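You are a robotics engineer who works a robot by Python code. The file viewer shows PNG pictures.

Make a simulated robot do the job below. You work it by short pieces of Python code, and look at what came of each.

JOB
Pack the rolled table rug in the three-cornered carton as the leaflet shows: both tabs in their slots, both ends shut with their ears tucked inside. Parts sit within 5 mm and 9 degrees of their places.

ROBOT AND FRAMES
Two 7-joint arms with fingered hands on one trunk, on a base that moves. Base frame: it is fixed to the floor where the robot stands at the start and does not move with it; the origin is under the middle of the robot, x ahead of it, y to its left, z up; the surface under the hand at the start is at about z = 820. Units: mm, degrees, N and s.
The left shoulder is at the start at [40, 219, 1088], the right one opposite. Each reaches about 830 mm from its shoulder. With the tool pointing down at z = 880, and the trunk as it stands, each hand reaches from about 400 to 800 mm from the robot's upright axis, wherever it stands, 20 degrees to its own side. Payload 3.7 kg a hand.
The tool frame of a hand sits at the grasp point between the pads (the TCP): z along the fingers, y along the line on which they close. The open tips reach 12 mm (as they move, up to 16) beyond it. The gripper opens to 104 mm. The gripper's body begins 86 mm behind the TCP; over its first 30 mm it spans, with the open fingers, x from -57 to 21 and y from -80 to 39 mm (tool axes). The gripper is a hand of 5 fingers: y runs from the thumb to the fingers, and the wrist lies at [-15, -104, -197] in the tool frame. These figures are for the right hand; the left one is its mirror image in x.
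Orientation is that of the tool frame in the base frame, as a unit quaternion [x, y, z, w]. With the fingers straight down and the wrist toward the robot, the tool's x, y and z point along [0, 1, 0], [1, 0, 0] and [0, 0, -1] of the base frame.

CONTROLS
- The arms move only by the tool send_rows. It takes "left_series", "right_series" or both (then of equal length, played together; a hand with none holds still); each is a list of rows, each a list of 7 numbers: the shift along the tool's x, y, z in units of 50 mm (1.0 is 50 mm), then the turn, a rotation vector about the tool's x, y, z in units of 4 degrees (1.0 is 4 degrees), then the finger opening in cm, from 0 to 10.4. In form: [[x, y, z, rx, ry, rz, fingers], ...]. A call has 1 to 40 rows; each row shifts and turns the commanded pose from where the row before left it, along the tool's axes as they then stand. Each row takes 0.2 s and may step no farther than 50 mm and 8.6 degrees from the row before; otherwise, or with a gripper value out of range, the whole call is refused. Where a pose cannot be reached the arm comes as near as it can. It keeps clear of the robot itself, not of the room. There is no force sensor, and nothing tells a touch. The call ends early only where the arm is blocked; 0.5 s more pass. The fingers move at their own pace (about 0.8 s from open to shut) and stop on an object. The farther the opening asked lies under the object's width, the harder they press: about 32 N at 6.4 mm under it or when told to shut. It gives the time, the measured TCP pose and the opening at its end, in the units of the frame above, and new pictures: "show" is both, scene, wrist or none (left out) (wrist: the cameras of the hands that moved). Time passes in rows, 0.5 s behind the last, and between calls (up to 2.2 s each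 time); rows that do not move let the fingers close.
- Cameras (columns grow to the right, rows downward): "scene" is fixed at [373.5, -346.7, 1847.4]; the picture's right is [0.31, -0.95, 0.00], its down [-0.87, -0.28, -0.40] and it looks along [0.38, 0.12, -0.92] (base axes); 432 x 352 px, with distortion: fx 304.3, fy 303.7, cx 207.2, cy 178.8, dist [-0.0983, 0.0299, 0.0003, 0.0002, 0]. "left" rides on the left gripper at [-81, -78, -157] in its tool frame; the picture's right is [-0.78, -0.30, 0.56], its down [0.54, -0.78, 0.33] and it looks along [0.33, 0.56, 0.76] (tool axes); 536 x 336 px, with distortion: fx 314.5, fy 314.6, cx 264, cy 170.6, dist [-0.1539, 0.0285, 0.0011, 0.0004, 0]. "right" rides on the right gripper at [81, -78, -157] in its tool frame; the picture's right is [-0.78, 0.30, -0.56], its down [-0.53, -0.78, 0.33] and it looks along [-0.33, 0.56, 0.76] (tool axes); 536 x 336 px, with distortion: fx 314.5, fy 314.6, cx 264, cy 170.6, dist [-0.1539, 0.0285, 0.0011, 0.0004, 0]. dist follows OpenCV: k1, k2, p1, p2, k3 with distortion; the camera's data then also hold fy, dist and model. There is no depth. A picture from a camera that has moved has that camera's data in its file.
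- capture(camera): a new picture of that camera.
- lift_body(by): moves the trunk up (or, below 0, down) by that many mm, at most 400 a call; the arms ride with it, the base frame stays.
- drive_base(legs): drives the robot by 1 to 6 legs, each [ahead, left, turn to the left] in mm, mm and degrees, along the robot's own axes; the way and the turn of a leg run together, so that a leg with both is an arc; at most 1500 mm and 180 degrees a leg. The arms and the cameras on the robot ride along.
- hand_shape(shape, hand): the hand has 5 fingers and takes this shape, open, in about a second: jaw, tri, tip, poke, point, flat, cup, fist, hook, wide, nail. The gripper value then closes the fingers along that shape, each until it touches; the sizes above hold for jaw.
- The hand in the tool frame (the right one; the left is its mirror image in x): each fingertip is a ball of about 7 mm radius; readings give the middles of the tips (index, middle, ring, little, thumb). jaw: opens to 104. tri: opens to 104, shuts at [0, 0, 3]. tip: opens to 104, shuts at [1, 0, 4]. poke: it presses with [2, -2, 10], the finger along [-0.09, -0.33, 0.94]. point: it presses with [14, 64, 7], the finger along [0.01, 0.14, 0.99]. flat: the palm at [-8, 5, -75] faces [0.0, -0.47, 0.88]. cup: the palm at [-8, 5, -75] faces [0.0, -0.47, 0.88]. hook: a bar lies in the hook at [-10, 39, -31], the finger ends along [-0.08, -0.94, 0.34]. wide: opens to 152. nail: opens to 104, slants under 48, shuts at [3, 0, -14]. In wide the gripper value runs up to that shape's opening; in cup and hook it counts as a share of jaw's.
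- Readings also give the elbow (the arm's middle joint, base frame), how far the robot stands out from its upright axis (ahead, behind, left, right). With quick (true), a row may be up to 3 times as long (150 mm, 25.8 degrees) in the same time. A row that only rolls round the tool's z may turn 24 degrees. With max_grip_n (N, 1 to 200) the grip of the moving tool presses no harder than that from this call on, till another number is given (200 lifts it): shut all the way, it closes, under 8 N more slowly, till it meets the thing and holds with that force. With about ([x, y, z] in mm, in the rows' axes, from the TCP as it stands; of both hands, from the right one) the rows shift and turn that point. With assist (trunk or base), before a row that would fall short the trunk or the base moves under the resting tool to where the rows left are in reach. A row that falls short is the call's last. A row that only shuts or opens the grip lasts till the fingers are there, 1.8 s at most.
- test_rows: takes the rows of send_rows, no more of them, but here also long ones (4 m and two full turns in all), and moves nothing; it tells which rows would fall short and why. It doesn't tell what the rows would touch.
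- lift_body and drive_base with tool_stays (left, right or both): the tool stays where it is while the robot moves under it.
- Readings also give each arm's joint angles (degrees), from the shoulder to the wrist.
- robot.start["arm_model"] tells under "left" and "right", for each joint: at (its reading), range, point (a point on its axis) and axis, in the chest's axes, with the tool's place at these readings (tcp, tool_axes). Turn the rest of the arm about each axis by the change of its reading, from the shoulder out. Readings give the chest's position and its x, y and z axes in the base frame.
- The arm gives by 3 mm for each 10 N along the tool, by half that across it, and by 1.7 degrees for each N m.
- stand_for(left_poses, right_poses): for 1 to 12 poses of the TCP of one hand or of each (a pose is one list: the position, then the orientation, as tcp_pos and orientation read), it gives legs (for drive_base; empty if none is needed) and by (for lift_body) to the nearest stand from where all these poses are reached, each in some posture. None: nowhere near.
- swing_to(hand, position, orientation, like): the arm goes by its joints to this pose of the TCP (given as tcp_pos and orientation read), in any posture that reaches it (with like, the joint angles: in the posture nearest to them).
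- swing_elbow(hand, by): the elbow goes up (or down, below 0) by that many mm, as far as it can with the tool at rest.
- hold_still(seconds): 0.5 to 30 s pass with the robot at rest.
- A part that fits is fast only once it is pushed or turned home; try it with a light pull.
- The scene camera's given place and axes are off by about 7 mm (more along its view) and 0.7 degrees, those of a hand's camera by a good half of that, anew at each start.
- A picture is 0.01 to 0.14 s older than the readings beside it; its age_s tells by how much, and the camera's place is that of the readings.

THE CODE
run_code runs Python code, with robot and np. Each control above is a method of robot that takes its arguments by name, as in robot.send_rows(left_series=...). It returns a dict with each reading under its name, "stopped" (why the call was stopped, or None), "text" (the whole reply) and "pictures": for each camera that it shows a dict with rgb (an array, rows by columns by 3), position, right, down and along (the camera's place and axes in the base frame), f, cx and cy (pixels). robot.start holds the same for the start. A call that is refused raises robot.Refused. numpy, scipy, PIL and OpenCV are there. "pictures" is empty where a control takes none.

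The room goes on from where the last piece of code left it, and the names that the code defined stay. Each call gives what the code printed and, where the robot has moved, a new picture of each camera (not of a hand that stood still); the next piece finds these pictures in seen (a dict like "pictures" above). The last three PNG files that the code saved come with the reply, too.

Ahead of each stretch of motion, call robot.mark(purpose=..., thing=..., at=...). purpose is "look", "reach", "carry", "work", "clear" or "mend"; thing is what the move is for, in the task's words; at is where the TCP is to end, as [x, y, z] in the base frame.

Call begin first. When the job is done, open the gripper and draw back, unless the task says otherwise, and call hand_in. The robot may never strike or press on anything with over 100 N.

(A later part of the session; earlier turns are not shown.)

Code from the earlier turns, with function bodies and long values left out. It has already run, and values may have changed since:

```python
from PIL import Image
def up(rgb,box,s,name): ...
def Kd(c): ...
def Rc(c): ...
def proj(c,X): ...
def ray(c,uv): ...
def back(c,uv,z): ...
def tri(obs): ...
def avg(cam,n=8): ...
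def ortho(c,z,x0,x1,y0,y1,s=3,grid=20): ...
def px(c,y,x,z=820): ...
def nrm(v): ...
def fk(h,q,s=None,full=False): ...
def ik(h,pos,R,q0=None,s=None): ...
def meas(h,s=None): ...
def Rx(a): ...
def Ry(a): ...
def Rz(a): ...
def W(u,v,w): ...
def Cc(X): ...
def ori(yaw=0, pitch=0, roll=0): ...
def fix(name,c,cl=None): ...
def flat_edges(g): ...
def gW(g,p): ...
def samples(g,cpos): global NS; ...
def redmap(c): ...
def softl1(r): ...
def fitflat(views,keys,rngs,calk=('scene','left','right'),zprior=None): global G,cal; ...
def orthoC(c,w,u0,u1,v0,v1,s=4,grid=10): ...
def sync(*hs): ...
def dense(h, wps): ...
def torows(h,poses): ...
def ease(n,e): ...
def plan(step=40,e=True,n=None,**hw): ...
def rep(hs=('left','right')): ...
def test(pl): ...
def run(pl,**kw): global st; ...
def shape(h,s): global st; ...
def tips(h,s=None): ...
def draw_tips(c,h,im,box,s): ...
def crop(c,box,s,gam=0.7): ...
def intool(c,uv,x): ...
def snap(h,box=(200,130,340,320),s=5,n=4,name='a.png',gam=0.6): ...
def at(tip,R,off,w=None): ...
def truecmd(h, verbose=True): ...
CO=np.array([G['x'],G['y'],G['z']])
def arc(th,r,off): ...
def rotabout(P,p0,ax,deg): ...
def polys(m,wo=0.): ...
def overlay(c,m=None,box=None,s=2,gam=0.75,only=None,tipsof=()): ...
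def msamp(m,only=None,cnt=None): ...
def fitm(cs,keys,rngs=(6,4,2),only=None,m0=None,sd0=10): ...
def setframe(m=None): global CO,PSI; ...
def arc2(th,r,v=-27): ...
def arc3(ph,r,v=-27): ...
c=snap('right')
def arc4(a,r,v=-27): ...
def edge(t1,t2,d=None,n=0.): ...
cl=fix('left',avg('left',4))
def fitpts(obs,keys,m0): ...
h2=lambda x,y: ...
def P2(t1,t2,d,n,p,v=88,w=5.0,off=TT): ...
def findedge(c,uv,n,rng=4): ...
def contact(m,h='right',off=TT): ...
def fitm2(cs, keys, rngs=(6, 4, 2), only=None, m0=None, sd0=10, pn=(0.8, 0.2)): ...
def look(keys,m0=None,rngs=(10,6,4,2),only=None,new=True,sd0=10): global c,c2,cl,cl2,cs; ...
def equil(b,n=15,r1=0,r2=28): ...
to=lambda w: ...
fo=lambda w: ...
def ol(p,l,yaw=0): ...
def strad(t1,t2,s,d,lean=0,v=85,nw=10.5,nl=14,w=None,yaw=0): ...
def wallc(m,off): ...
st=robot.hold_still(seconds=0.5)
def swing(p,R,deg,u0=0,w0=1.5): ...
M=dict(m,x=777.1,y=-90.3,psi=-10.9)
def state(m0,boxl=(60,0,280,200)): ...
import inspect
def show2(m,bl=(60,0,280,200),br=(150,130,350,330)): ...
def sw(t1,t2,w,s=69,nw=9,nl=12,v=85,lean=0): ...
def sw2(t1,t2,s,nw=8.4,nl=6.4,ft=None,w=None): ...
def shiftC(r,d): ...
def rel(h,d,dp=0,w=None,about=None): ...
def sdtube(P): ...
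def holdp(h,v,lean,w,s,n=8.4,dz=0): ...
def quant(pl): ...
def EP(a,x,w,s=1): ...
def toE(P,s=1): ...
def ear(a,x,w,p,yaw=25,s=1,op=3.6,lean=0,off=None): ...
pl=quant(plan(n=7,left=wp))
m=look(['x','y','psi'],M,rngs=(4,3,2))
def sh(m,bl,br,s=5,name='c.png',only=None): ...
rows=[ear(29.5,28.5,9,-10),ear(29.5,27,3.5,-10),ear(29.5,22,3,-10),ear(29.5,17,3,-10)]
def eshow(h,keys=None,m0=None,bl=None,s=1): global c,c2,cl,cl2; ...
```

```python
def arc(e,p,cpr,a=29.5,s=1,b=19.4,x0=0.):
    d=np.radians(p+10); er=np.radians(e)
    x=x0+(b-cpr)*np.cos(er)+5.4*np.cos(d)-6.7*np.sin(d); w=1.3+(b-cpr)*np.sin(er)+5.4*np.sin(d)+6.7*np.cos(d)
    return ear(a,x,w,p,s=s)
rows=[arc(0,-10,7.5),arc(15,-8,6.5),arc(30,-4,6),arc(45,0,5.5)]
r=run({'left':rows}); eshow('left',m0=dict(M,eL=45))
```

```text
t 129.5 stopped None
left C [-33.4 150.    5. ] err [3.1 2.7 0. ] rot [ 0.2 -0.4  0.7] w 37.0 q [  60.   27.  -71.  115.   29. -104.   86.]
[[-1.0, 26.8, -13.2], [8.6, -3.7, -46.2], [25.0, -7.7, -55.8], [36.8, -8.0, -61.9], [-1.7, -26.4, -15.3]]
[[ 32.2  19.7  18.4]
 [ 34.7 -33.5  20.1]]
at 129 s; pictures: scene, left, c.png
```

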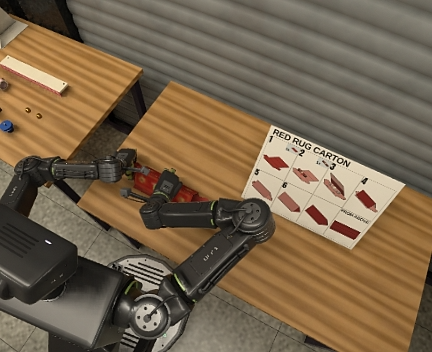

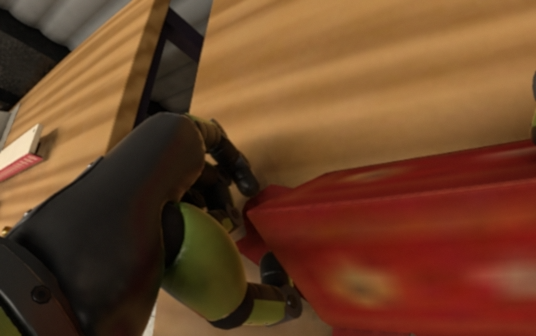

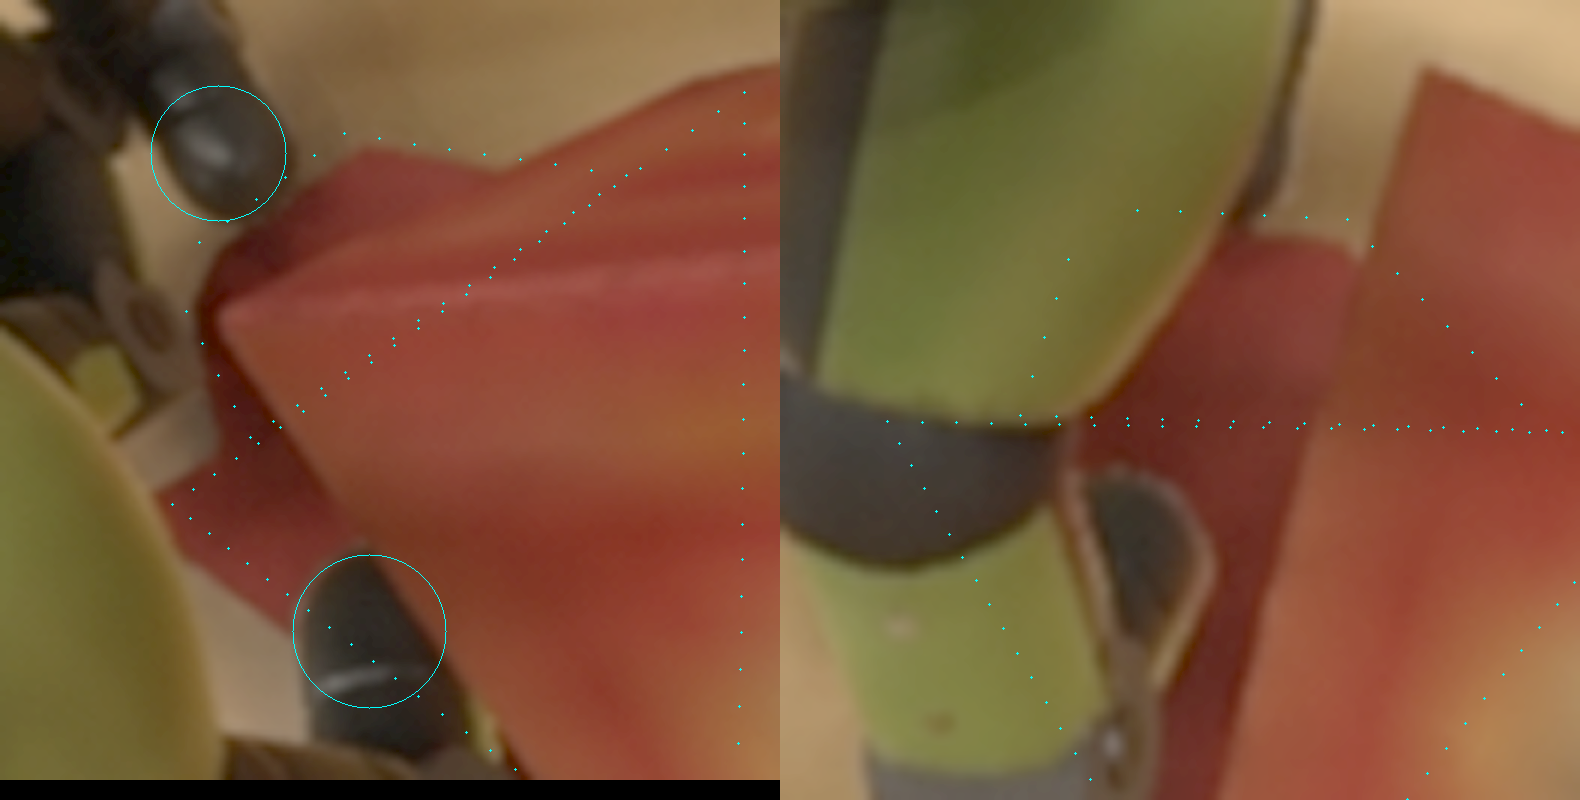

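```python
ims=[np.hstack([overlay(cl,dict(M,eL=e),(220,160,320,260),5,0.55,only=['flapL','earL'],tipsof=['left']) for e in(0,15,30)])]
Image.fromarray(ims[0]).save('a.png')
Image.fromarray(np.hstack([crop(cl,(220,160,320,260),8,0.5),crop(c,(30,110,130,210),8,0.5)])).save('b.png')
truecmd('left'); print(Cc(cl['position']))
```

```text
left true cmd [-35.6 147.2   4.2] mine [-36.5 147.3   5. ] meas [-33.4 150.    5. ]
[-69.79204677  44.14761053 161.25443506]
at 129 s; pictures: scene, a.png, b.png
```

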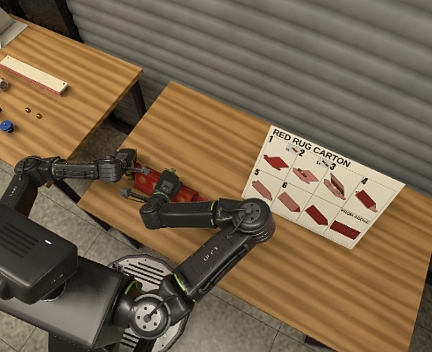

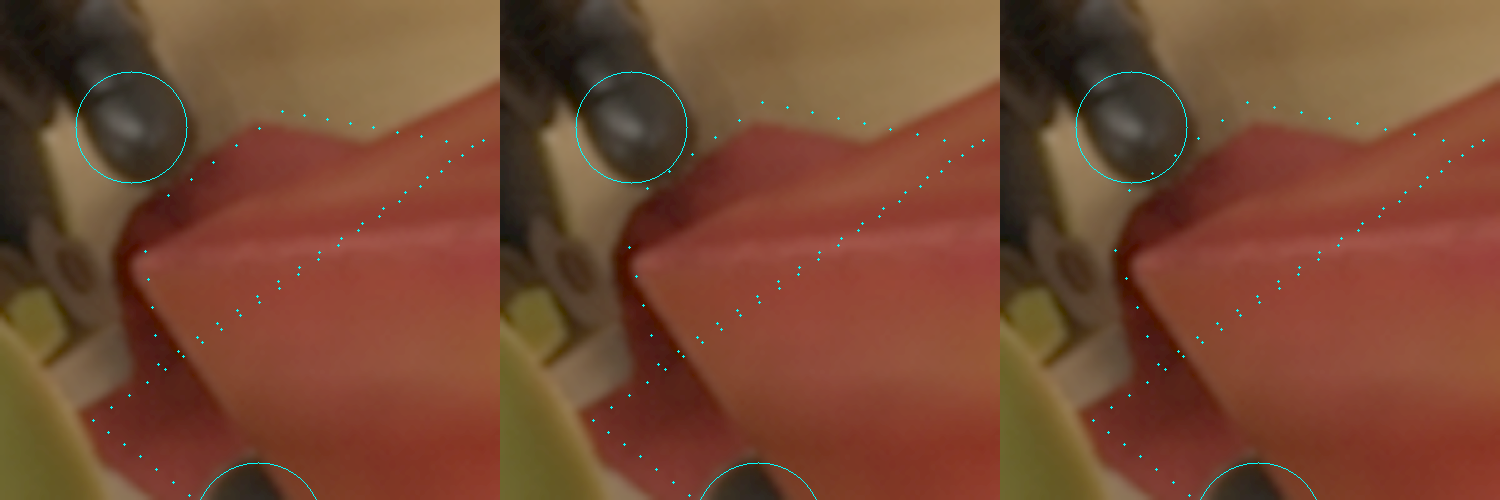

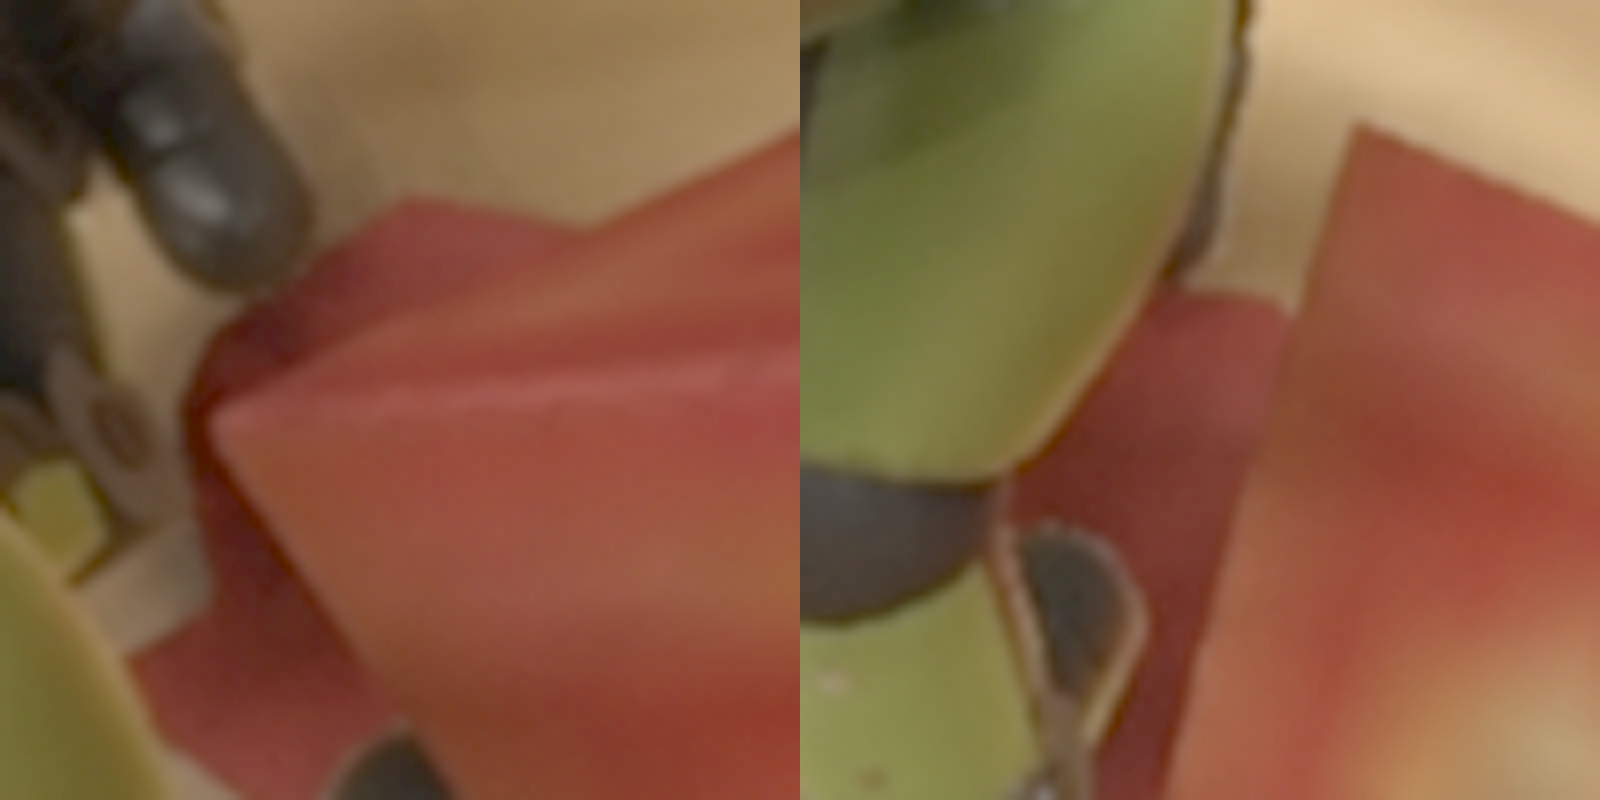

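```python
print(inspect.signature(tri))
m=look(['x','y','psi'],M,rngs=(4,3,2),only=['wall','lid','base'],new=False)
uvl=(270.5,184.3); uvr=(89.5,147.0)
def tri2(obs):
    A=np.zeros((3,3)); b=np.zeros(3)
    for cc,uv in obs:
        d=back(cc,np.array([uv]),CO[2])[0]-cc['position']; d/=np.linalg.norm(d); P=np.eye(3)-np.outer(d,d); A+=P; b+=P@cc['position']
    X=np.linalg.solve(A,b); return X,[ (proj(cc,X)[0]-uv).round(1) for cc,uv in obs]
for a,b in((cl,c),(cl2,c2)):
    X,res=tri2([(a,uvl),(b,uvr)]); print(toE(Cc(X)),res)
for a,b in((cl,c),(cl2,c2)):
    fitpts([(a,'earL',1,uvl),(b,'earL',1,uvr),(a,'earL',4,(245.7,235)),(a,'earL',2,(247,201))],['fL','eL'],dict(m,eL=20))
```

```text
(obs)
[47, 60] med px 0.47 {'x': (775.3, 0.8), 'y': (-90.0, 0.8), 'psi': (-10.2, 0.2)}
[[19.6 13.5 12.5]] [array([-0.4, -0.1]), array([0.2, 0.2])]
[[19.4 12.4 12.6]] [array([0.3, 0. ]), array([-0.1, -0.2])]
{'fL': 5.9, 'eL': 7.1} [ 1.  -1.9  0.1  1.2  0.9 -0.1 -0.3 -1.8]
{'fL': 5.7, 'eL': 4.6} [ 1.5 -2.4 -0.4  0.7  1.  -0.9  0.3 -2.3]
at 129 s; pictures: a.png, b.png
```

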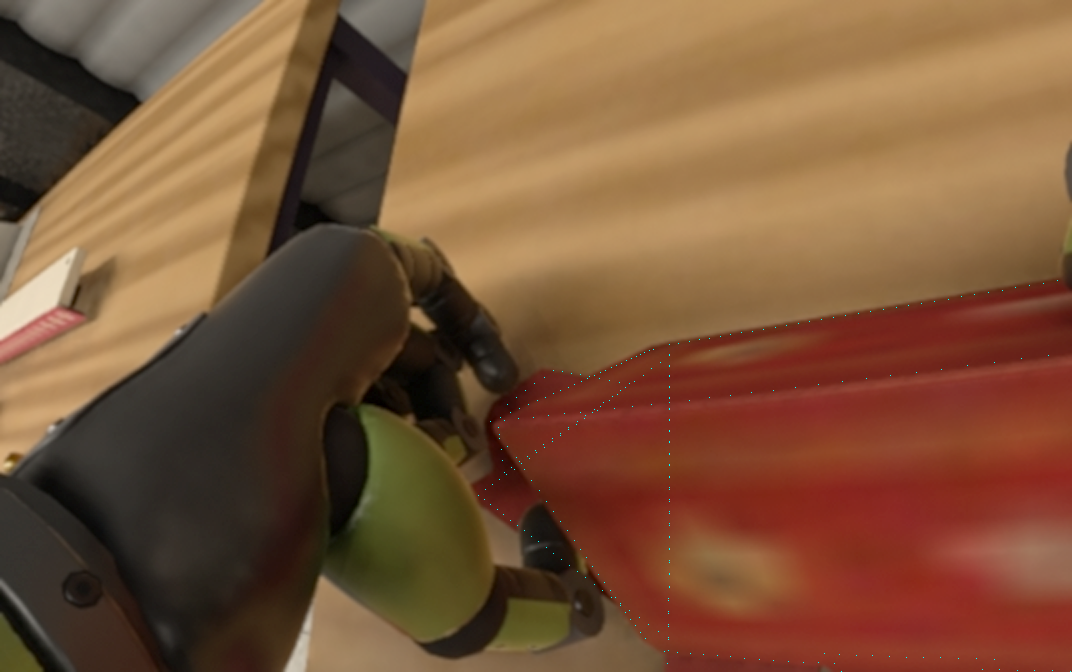

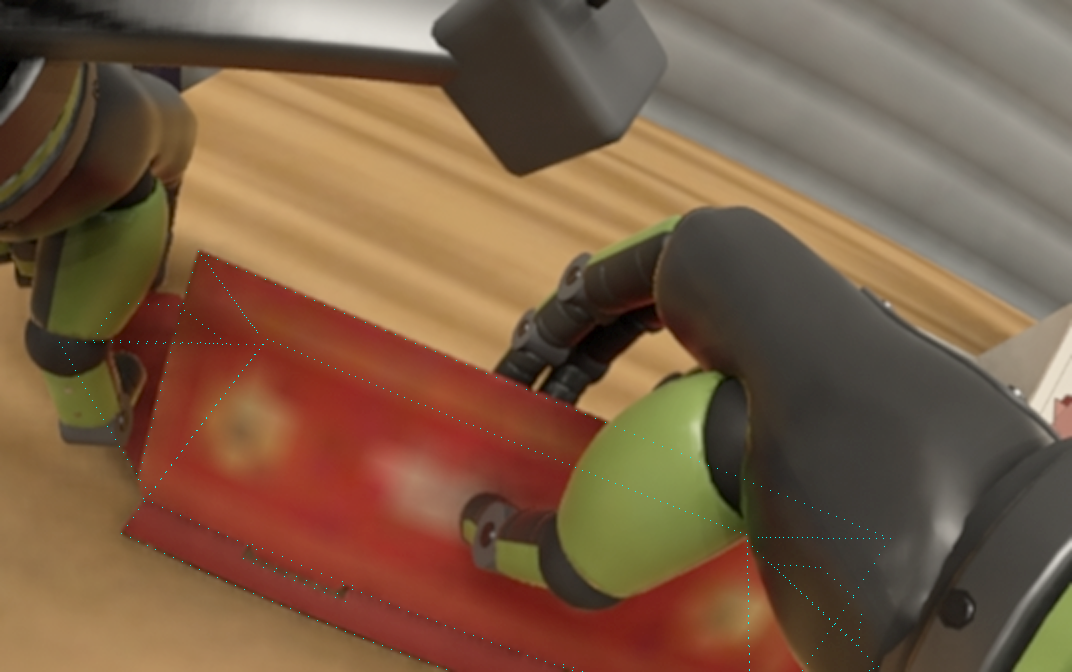

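```python
def arc(e,p,cpr,a=29.5,s=1,b=19.4,x0=0.,lean=0,yaw=25):
    d=np.radians(p+10); er=np.radians(e)
    x=x0+(b-cpr)*np.cos(er)+5.4*np.cos(d)-6.7*np.sin(d); w=1.3+(b-cpr)*np.sin(er)+5.4*np.sin(d)+6.7*np.cos(d)
    print(e,round(x,1),round(w,1)); return ear(a,x,w,p,s=s,lean=lean,yaw=yaw)
rows=[arc(60,1,6,x0=-1,lean=3),arc(75,2,6,x0=-1.5,lean=6),arc(90,3,5.5,x0=-2,lean=9),arc(105,3,5.5,x0=-2,lean=12)]
for r_ in rows: print(Cc(r_[0]+r_[1]@[-81,-78,-157]).round(0), Cc(r_[0]+r_[1]@[-1.7,-26.4,-15.3]).round(0),sdtube(Cc(r_[0]+np.array([[-1.7,-26.4,-15.3],[-3,-40,-25],[-5,-53,-35]])@r_[1].T)).round(1))
test({'left':rows})
```

```text
60 9.7 20.5
75 5.9 21.9
90 1.8 22.9
105 -1.8 22.5
[-82.  45. 166.] [-64. 133.  21.] [21.3 13.9 21.4]
[-91.  49. 169.] [-67. 131.  22.] [18.3 14.5 24.7]
[-101.   53.  171.] [-71. 129.  22.] [15.6 15.9 28.1]
[-107.   58.  173.] [-74. 127.  21.] [13.7 17.4 30.8]
every row is in reach
left fingertips at the last pose, as now bent (base frame): [[780.0, 62.0, 840.0], [744.0, 70.0, 869.0], [737.0, 86.0, 873.0], [732.0, 98.0, 878.0], [729.0, 48.0, 839.0]]
at 129 s; pictures: scene
```

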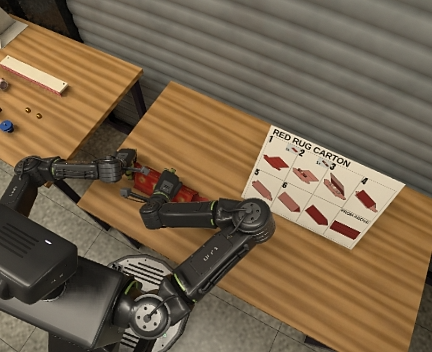

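```python
r=run({'left':rows}); eshow('left',m0=dict(M,eL=95))
```

```text
t 131.4 stopped None
left C [-46.7 137.9   6.5] err [ 1.7  0.7 -0.7] rot [-0.1 -0.4  0.2] w 36.5 q [ 54.  33. -69. 124.  23. -96.  92.]
[[-2.7, 25.1, -13.7], [8.6, -3.7, -46.2], [25.0, -7.7, -55.8], [36.8, -8.0, -61.9], [-1.7, -26.4, -15.3]]
[[ 29.4  -0.2  21.9]
 [ 34.3 -51.5  20.3]]
at 131 s; pictures: scene, left, c.png
```

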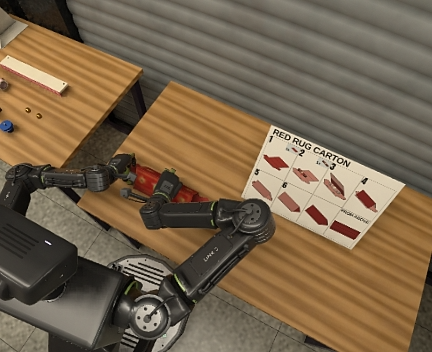

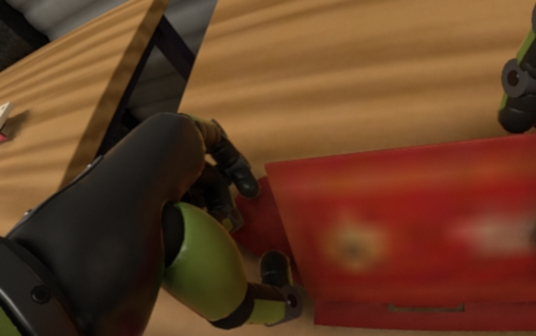

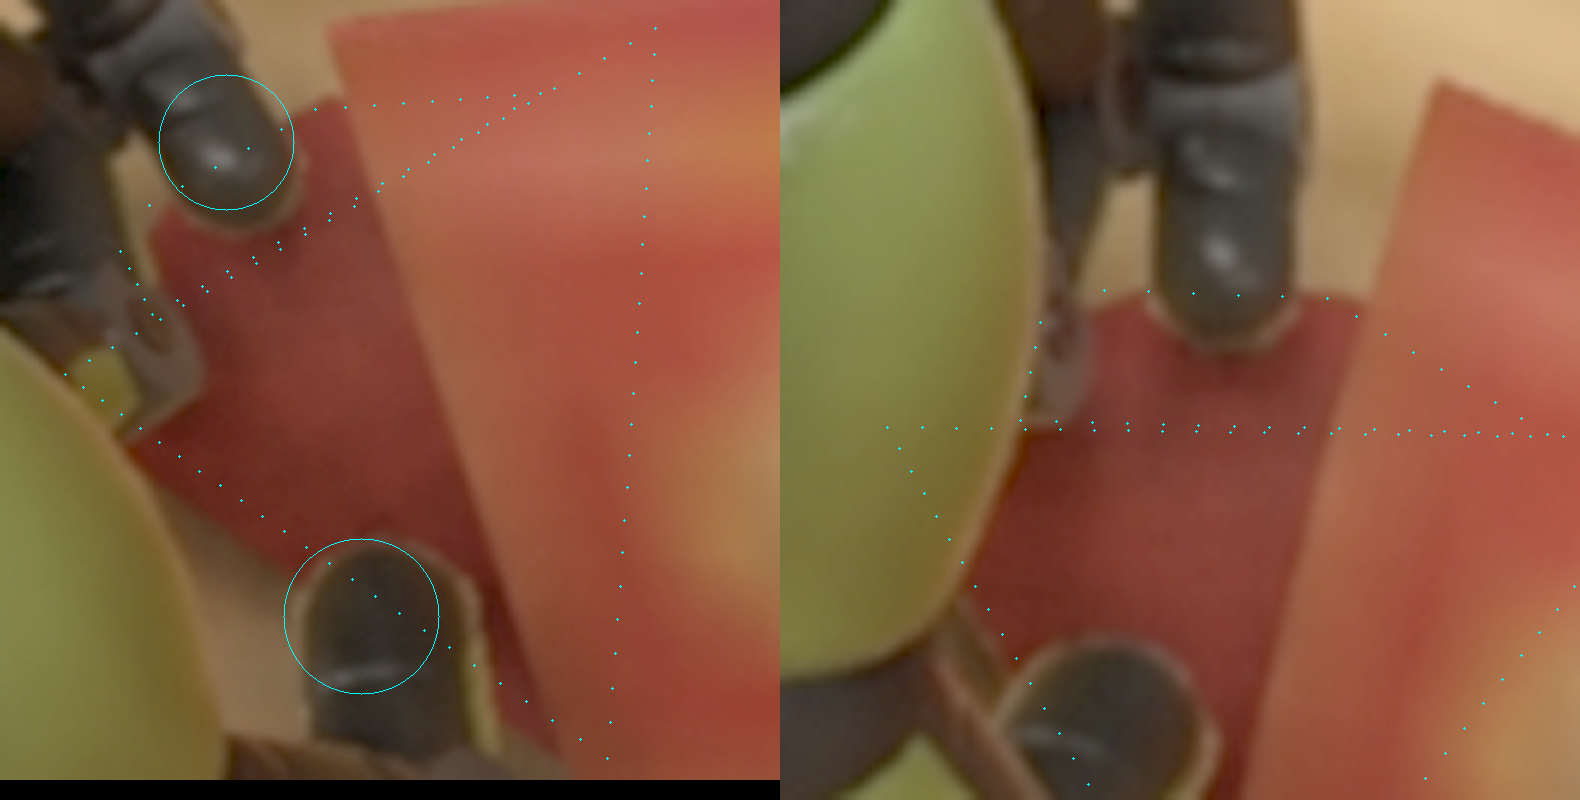

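```python
m=look(['x','y','psi'],M,rngs=(10,6,4,2),only=['wall','lid','base'],new=False); m=look(['x','y','psi','t1','t2'],m,rngs=(3,2),only=['wall','lid','base'],new=False)
A=np.hstack([overlay(cl2,dict(m,eL=e),(220,160,320,260),6,0.55,only=['flapL','earL'],tipsof=['left']) for e in(0,30,90)])
B=np.hstack([overlay(c2,dict(m,eL=e),(20,120,120,220),6,0.55,only=['flapL','earL']) for e in(0,30,90)])
Image.fromarray(np.vstack([A,B])).save('c.png')
```

```text
[37, 58] med px 0.51 {'x': (772.9, 0.8), 'y': (-92.3, 0.8), 'psi': (-9.6, 0.2)}
[54, 3] med px 0.32 {'x': (774.7, 1.0), 'y': (-91.2, 0.8), 'psi': (-9.6, 0.2), 't1': (119.4, 0.3), 't2': (121.9, 0.1)}
at 131 s; pictures: a.png, b.png, c.png
```

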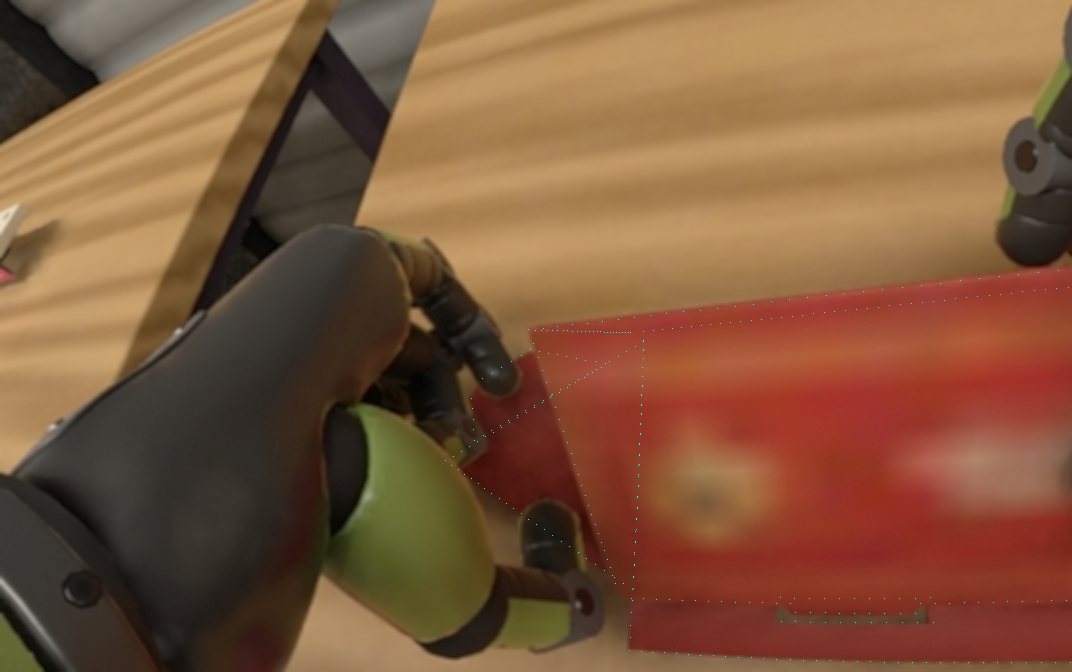

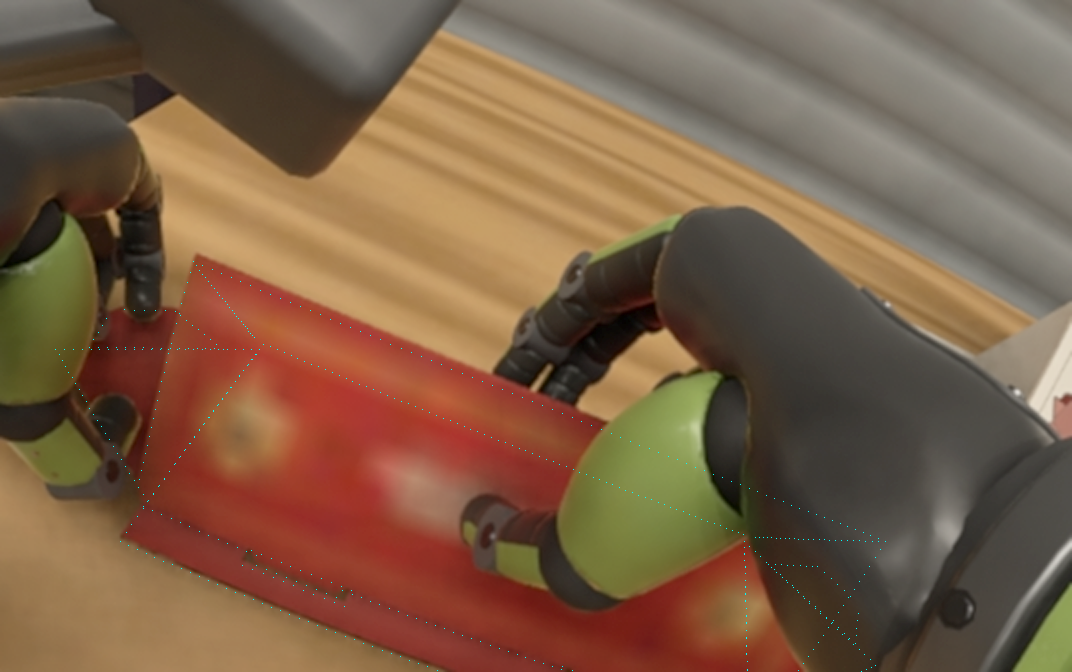

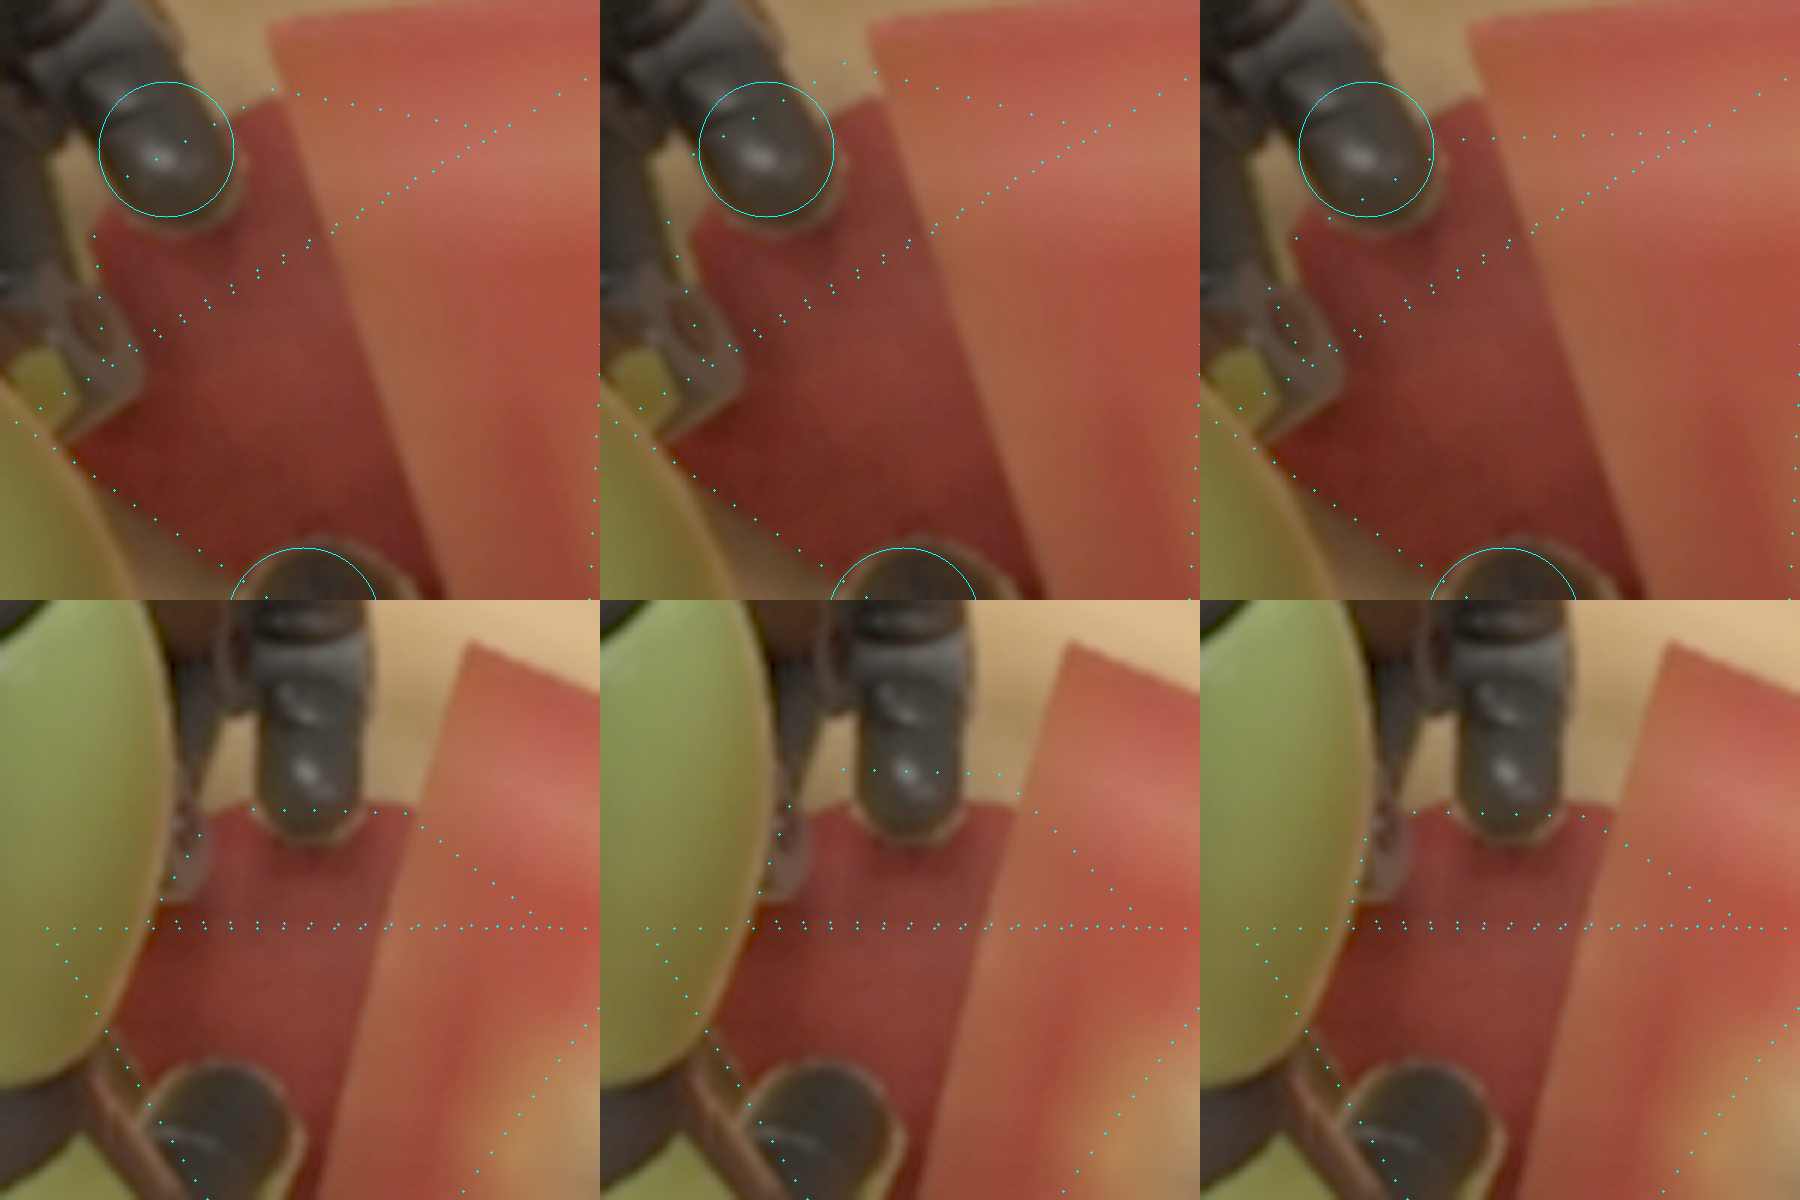

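```python
cl=fix('left',avg('left',12)); c=fix('right',avg('right',12))
Image.fromarray(np.hstack([crop(cl,(195,110,275,210),10,0.5),crop(c,(40,85,110,175),11,0.5)[:990].tolist() and np.pad(crop(c,(40,85,110,175),11,0.5),((0,10),(0,0),(0,0)))])).save('a.png')
Image.fromarray(np.hstack([crop(cl,(240,240,320,335),10,0.5),np.pad(crop(c,(10,180,90,260),11,0.5),((0,70),(0,0),(0,0)))])).save('b.png')
p,R=meas('left'); print(R.T@(c['position']-p), R.T@(cl['position']-p))
```

```text
[ -93.42000236 -142.49752961 -191.94001604] [ -79.52105313  -78.16434081 -156.42968571]
at 131 s; pictures: a.png, b.png
```

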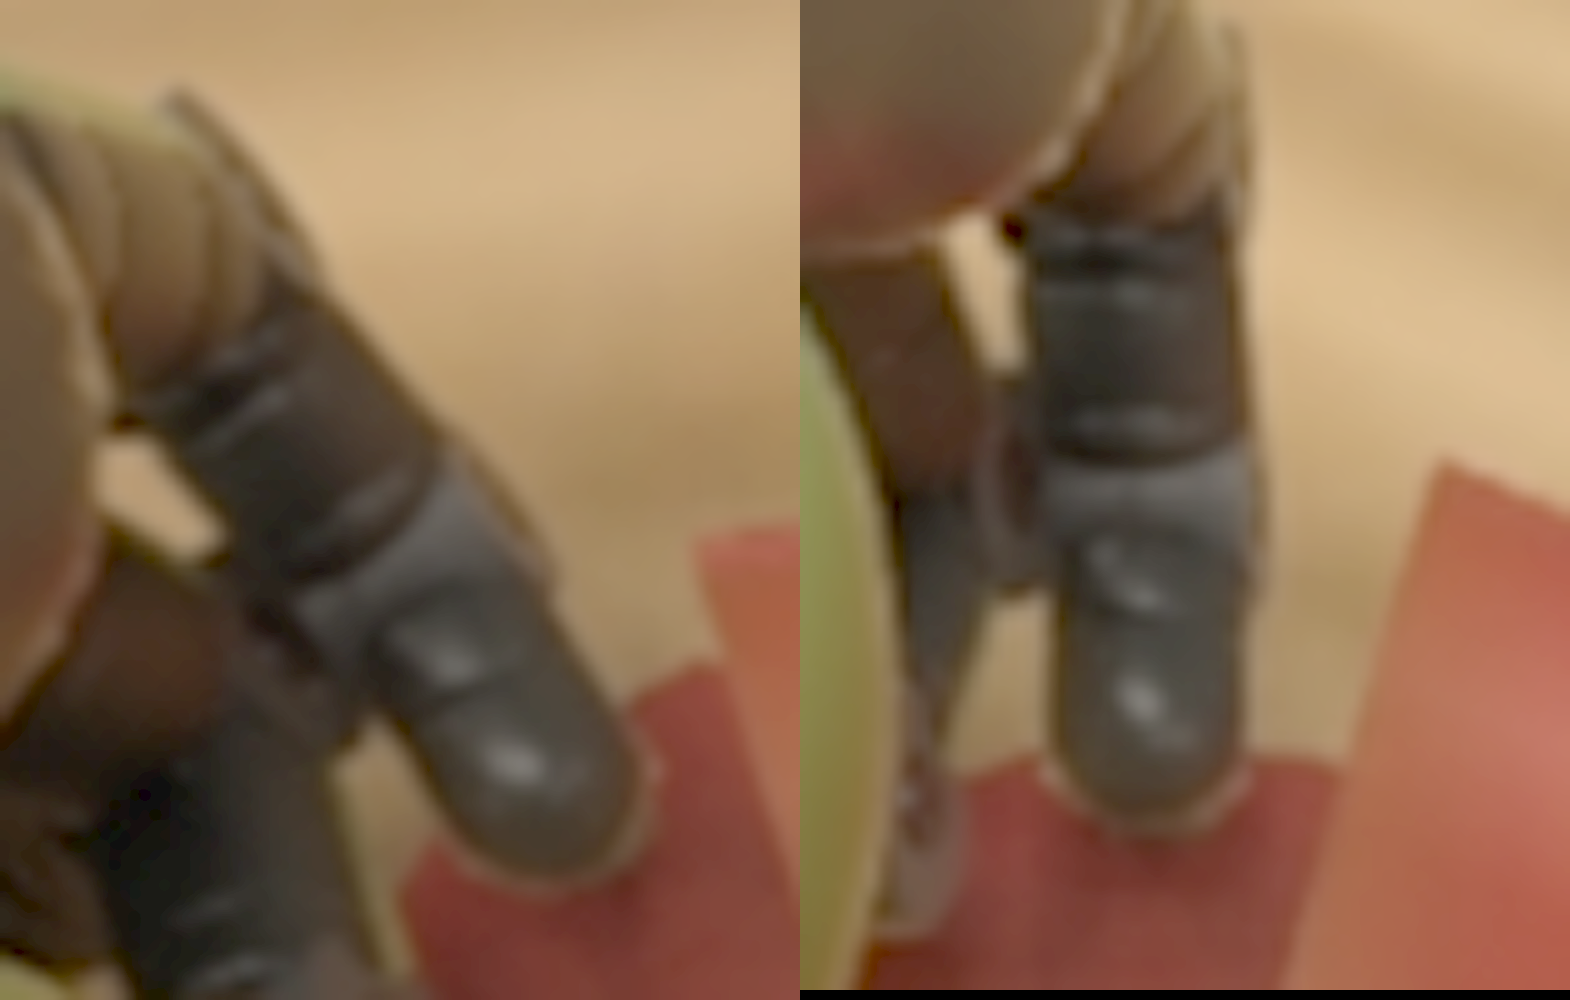

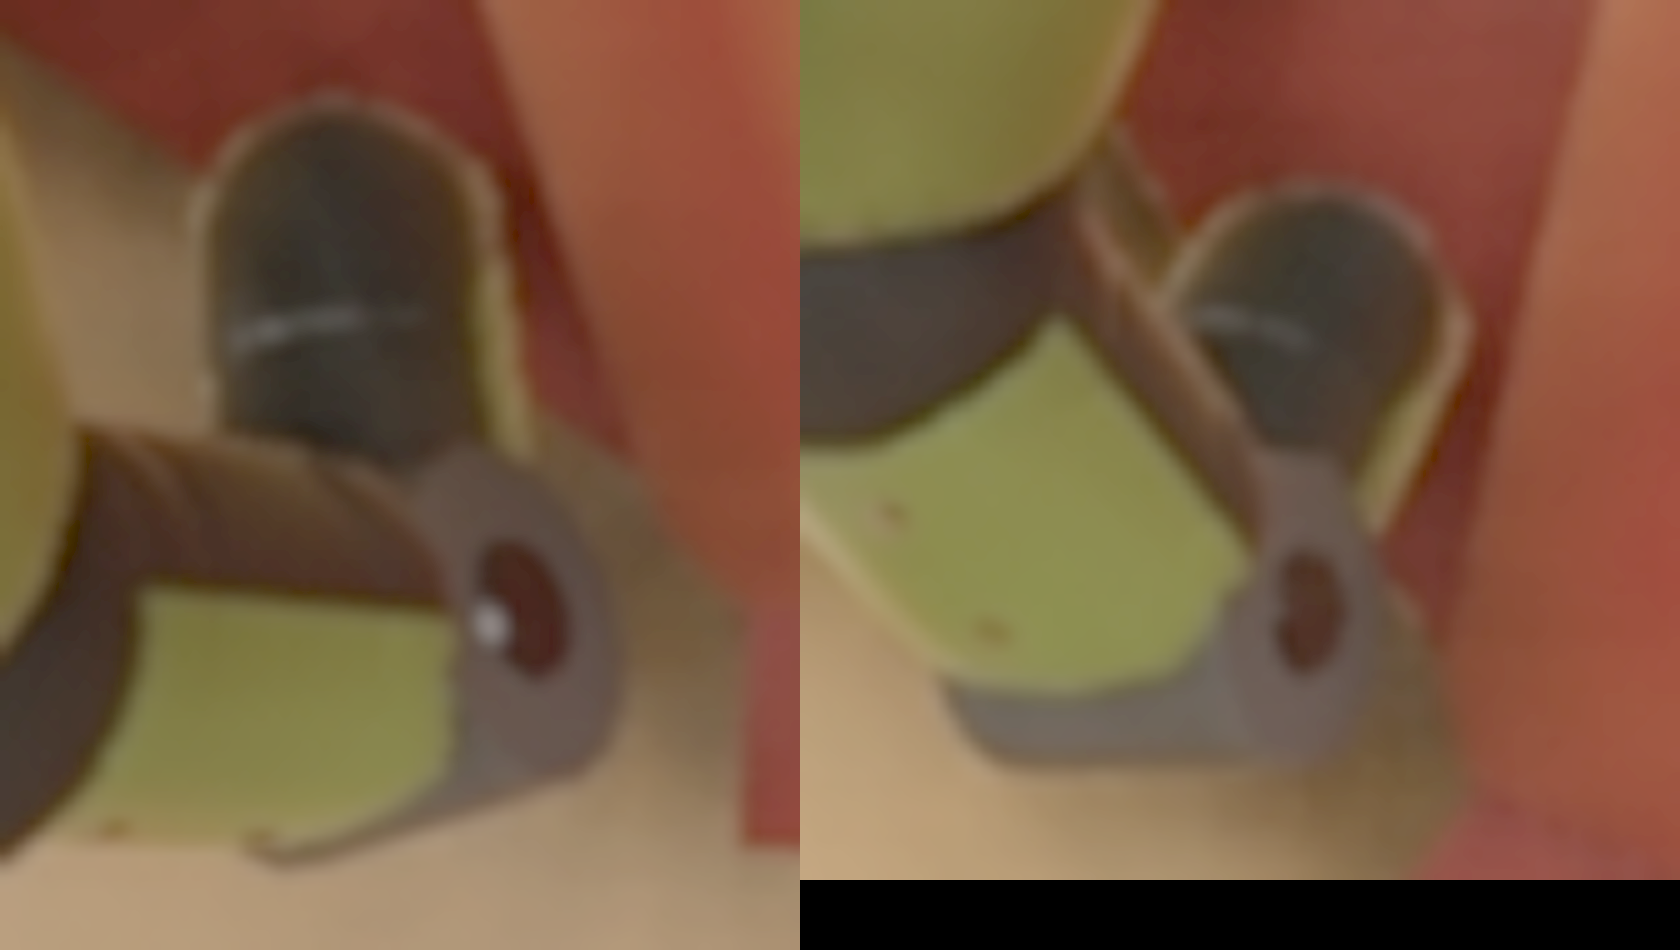

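```python
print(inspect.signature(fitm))
m1,_=fitm2([cl],['x','y','psi'],(6,4,2),m0=dict(m,t1=119,t2=121.5),pn=(0.01,0.003))
print({k:round(m1[k],1) for k in('x','y','psi')})
for nm,uv in [('A',(220+275/6-.5,160+97/6-.5)),('C',(220+88/6-.5,160+238/6-.5))]:
    X=back(cl,np.array([uv]),CO[2]+2.5); b=(X-[m1['x'],m1['y'],m1['z']])@Rz(m1['psi']); print(nm,toE(b))
Image.fromarray(overlay(cl,m1,(200,140,400,336),6,0.6)).save('a.png'); rep()
```

```text
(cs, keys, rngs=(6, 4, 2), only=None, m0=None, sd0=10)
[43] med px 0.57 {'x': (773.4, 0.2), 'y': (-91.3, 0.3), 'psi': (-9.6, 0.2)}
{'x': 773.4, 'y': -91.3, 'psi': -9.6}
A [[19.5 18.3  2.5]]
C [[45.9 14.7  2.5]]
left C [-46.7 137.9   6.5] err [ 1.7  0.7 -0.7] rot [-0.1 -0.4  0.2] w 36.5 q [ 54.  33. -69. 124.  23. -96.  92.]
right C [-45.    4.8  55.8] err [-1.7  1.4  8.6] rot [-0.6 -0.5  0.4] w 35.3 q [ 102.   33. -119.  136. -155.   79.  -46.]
at 131 s; pictures: a.png
```

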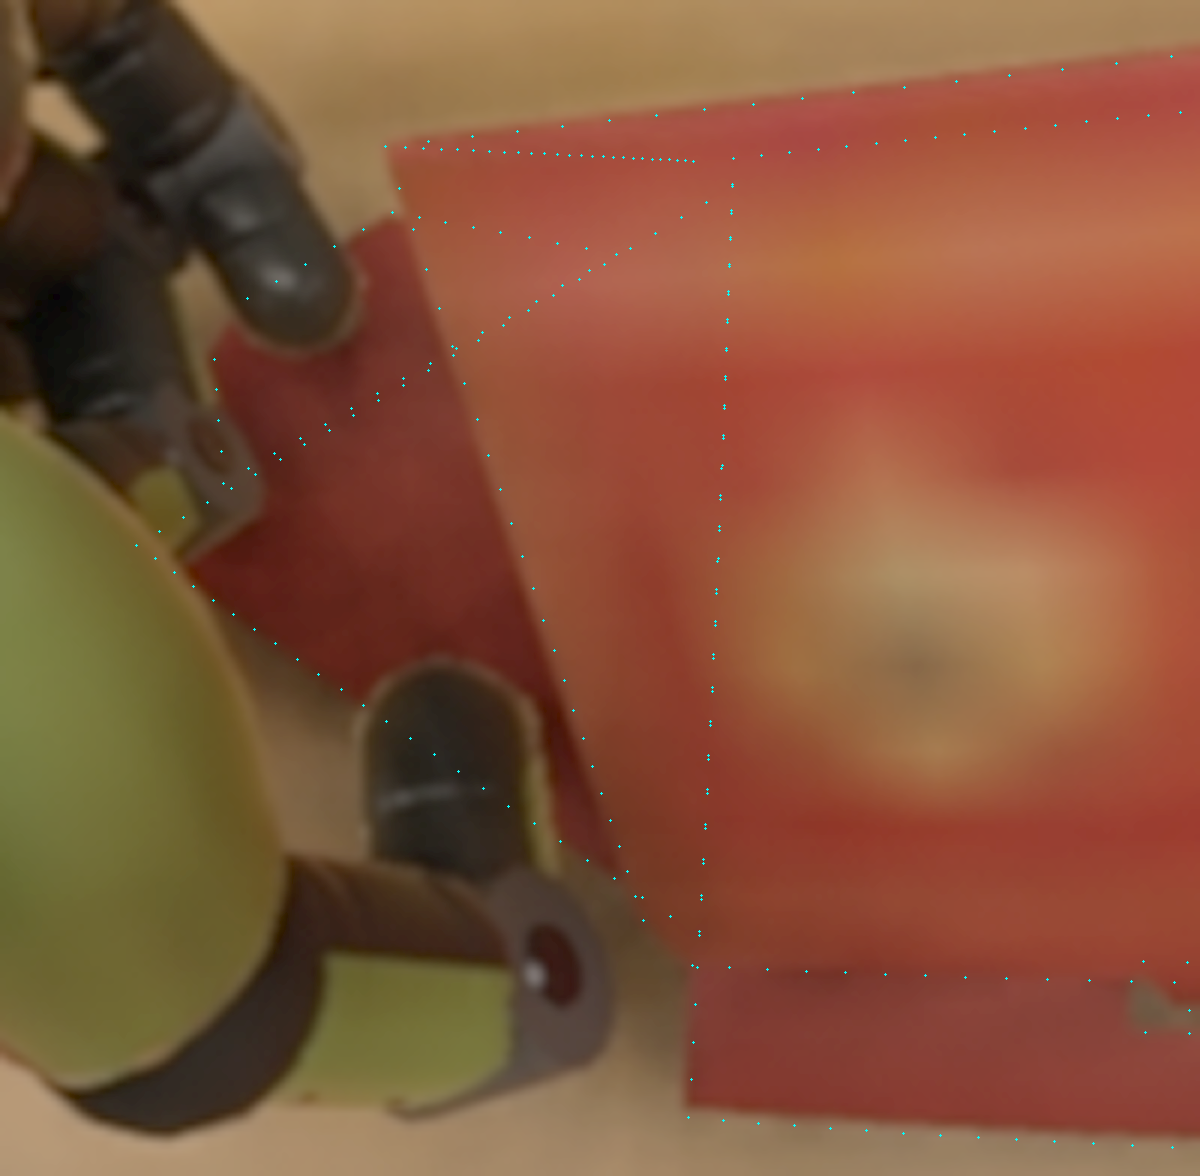

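```python
M.update({k:m1[k] for k in('x','y','psi')}); M.update(t1=119,t2=121.5); setframe()
def pin(x,w,wt=11,a=29.5,s=1,lean=5,yaw=25):
    p=np.degrees(np.arcsin((w-wt)/51.6))+1.8; print((x,w),'pitch',round(p,1)); return ear(a,x,w,p,s=s,lean=lean,yaw=yaw)
go=plan(n=4,left=[ear(29.5,22,22,-2,lean=8),ear(29.5,29,14,-5,lean=5)])['left']
rows=go+[pin(28,6.5,13),pin(25,4.3),pin(20.5,4.3),pin(16,4.5),pin(16,8.5),pin(15,12),pin(13,14.5)]
rr=[rel('right',(0,0,-min(4,1.0*(i+1)))) for i in range(len(rows))]
robot.mark(purpose='mend',thing='left ear, which slipped off the nail',at=[float(x) for x in rows[-1][0]])
r=run({'left':rows,'right':rr},max_grip_n=20); eshow('left',m0=dict(M,eL=35))
```

```text
(28, 6.5) pitch -5.4
(25, 4.3) pitch -5.7
(20.5, 4.3) pitch -5.7
(16, 4.5) pitch -5.4
(16, 8.5) pitch -1.0
(15, 12) pitch 2.9
(13, 14.5) pitch 5.7
t 134.1 stopped None
left C [-34.8 148.2  -1.5] err [0.7 1.9 0.3] rot [-0.4 -0.2  0.5] w 44.1 q [  57.   30.  -73.  120.   21. -101.   91.]
right C [-42.    7.2  55.4] err [-1.9  1.2 12.2] rot [-0.9 -0.9  0.3] w 35.5 q [ 102.   33. -120.  136. -155.   80.  -46.]
[[-1.6, 31.3, -11.6], [8.2, -4.1, -50.3], [24.7, -7.3, -57.7], [35.6, -7.3, -64.1], [-1.9, -22.3, -16.9]]
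[[ 31.5  20.9  13.3]
 [ 35.2 -32.8  13.2]]
at 134 s; pictures: scene, left, c.png
```

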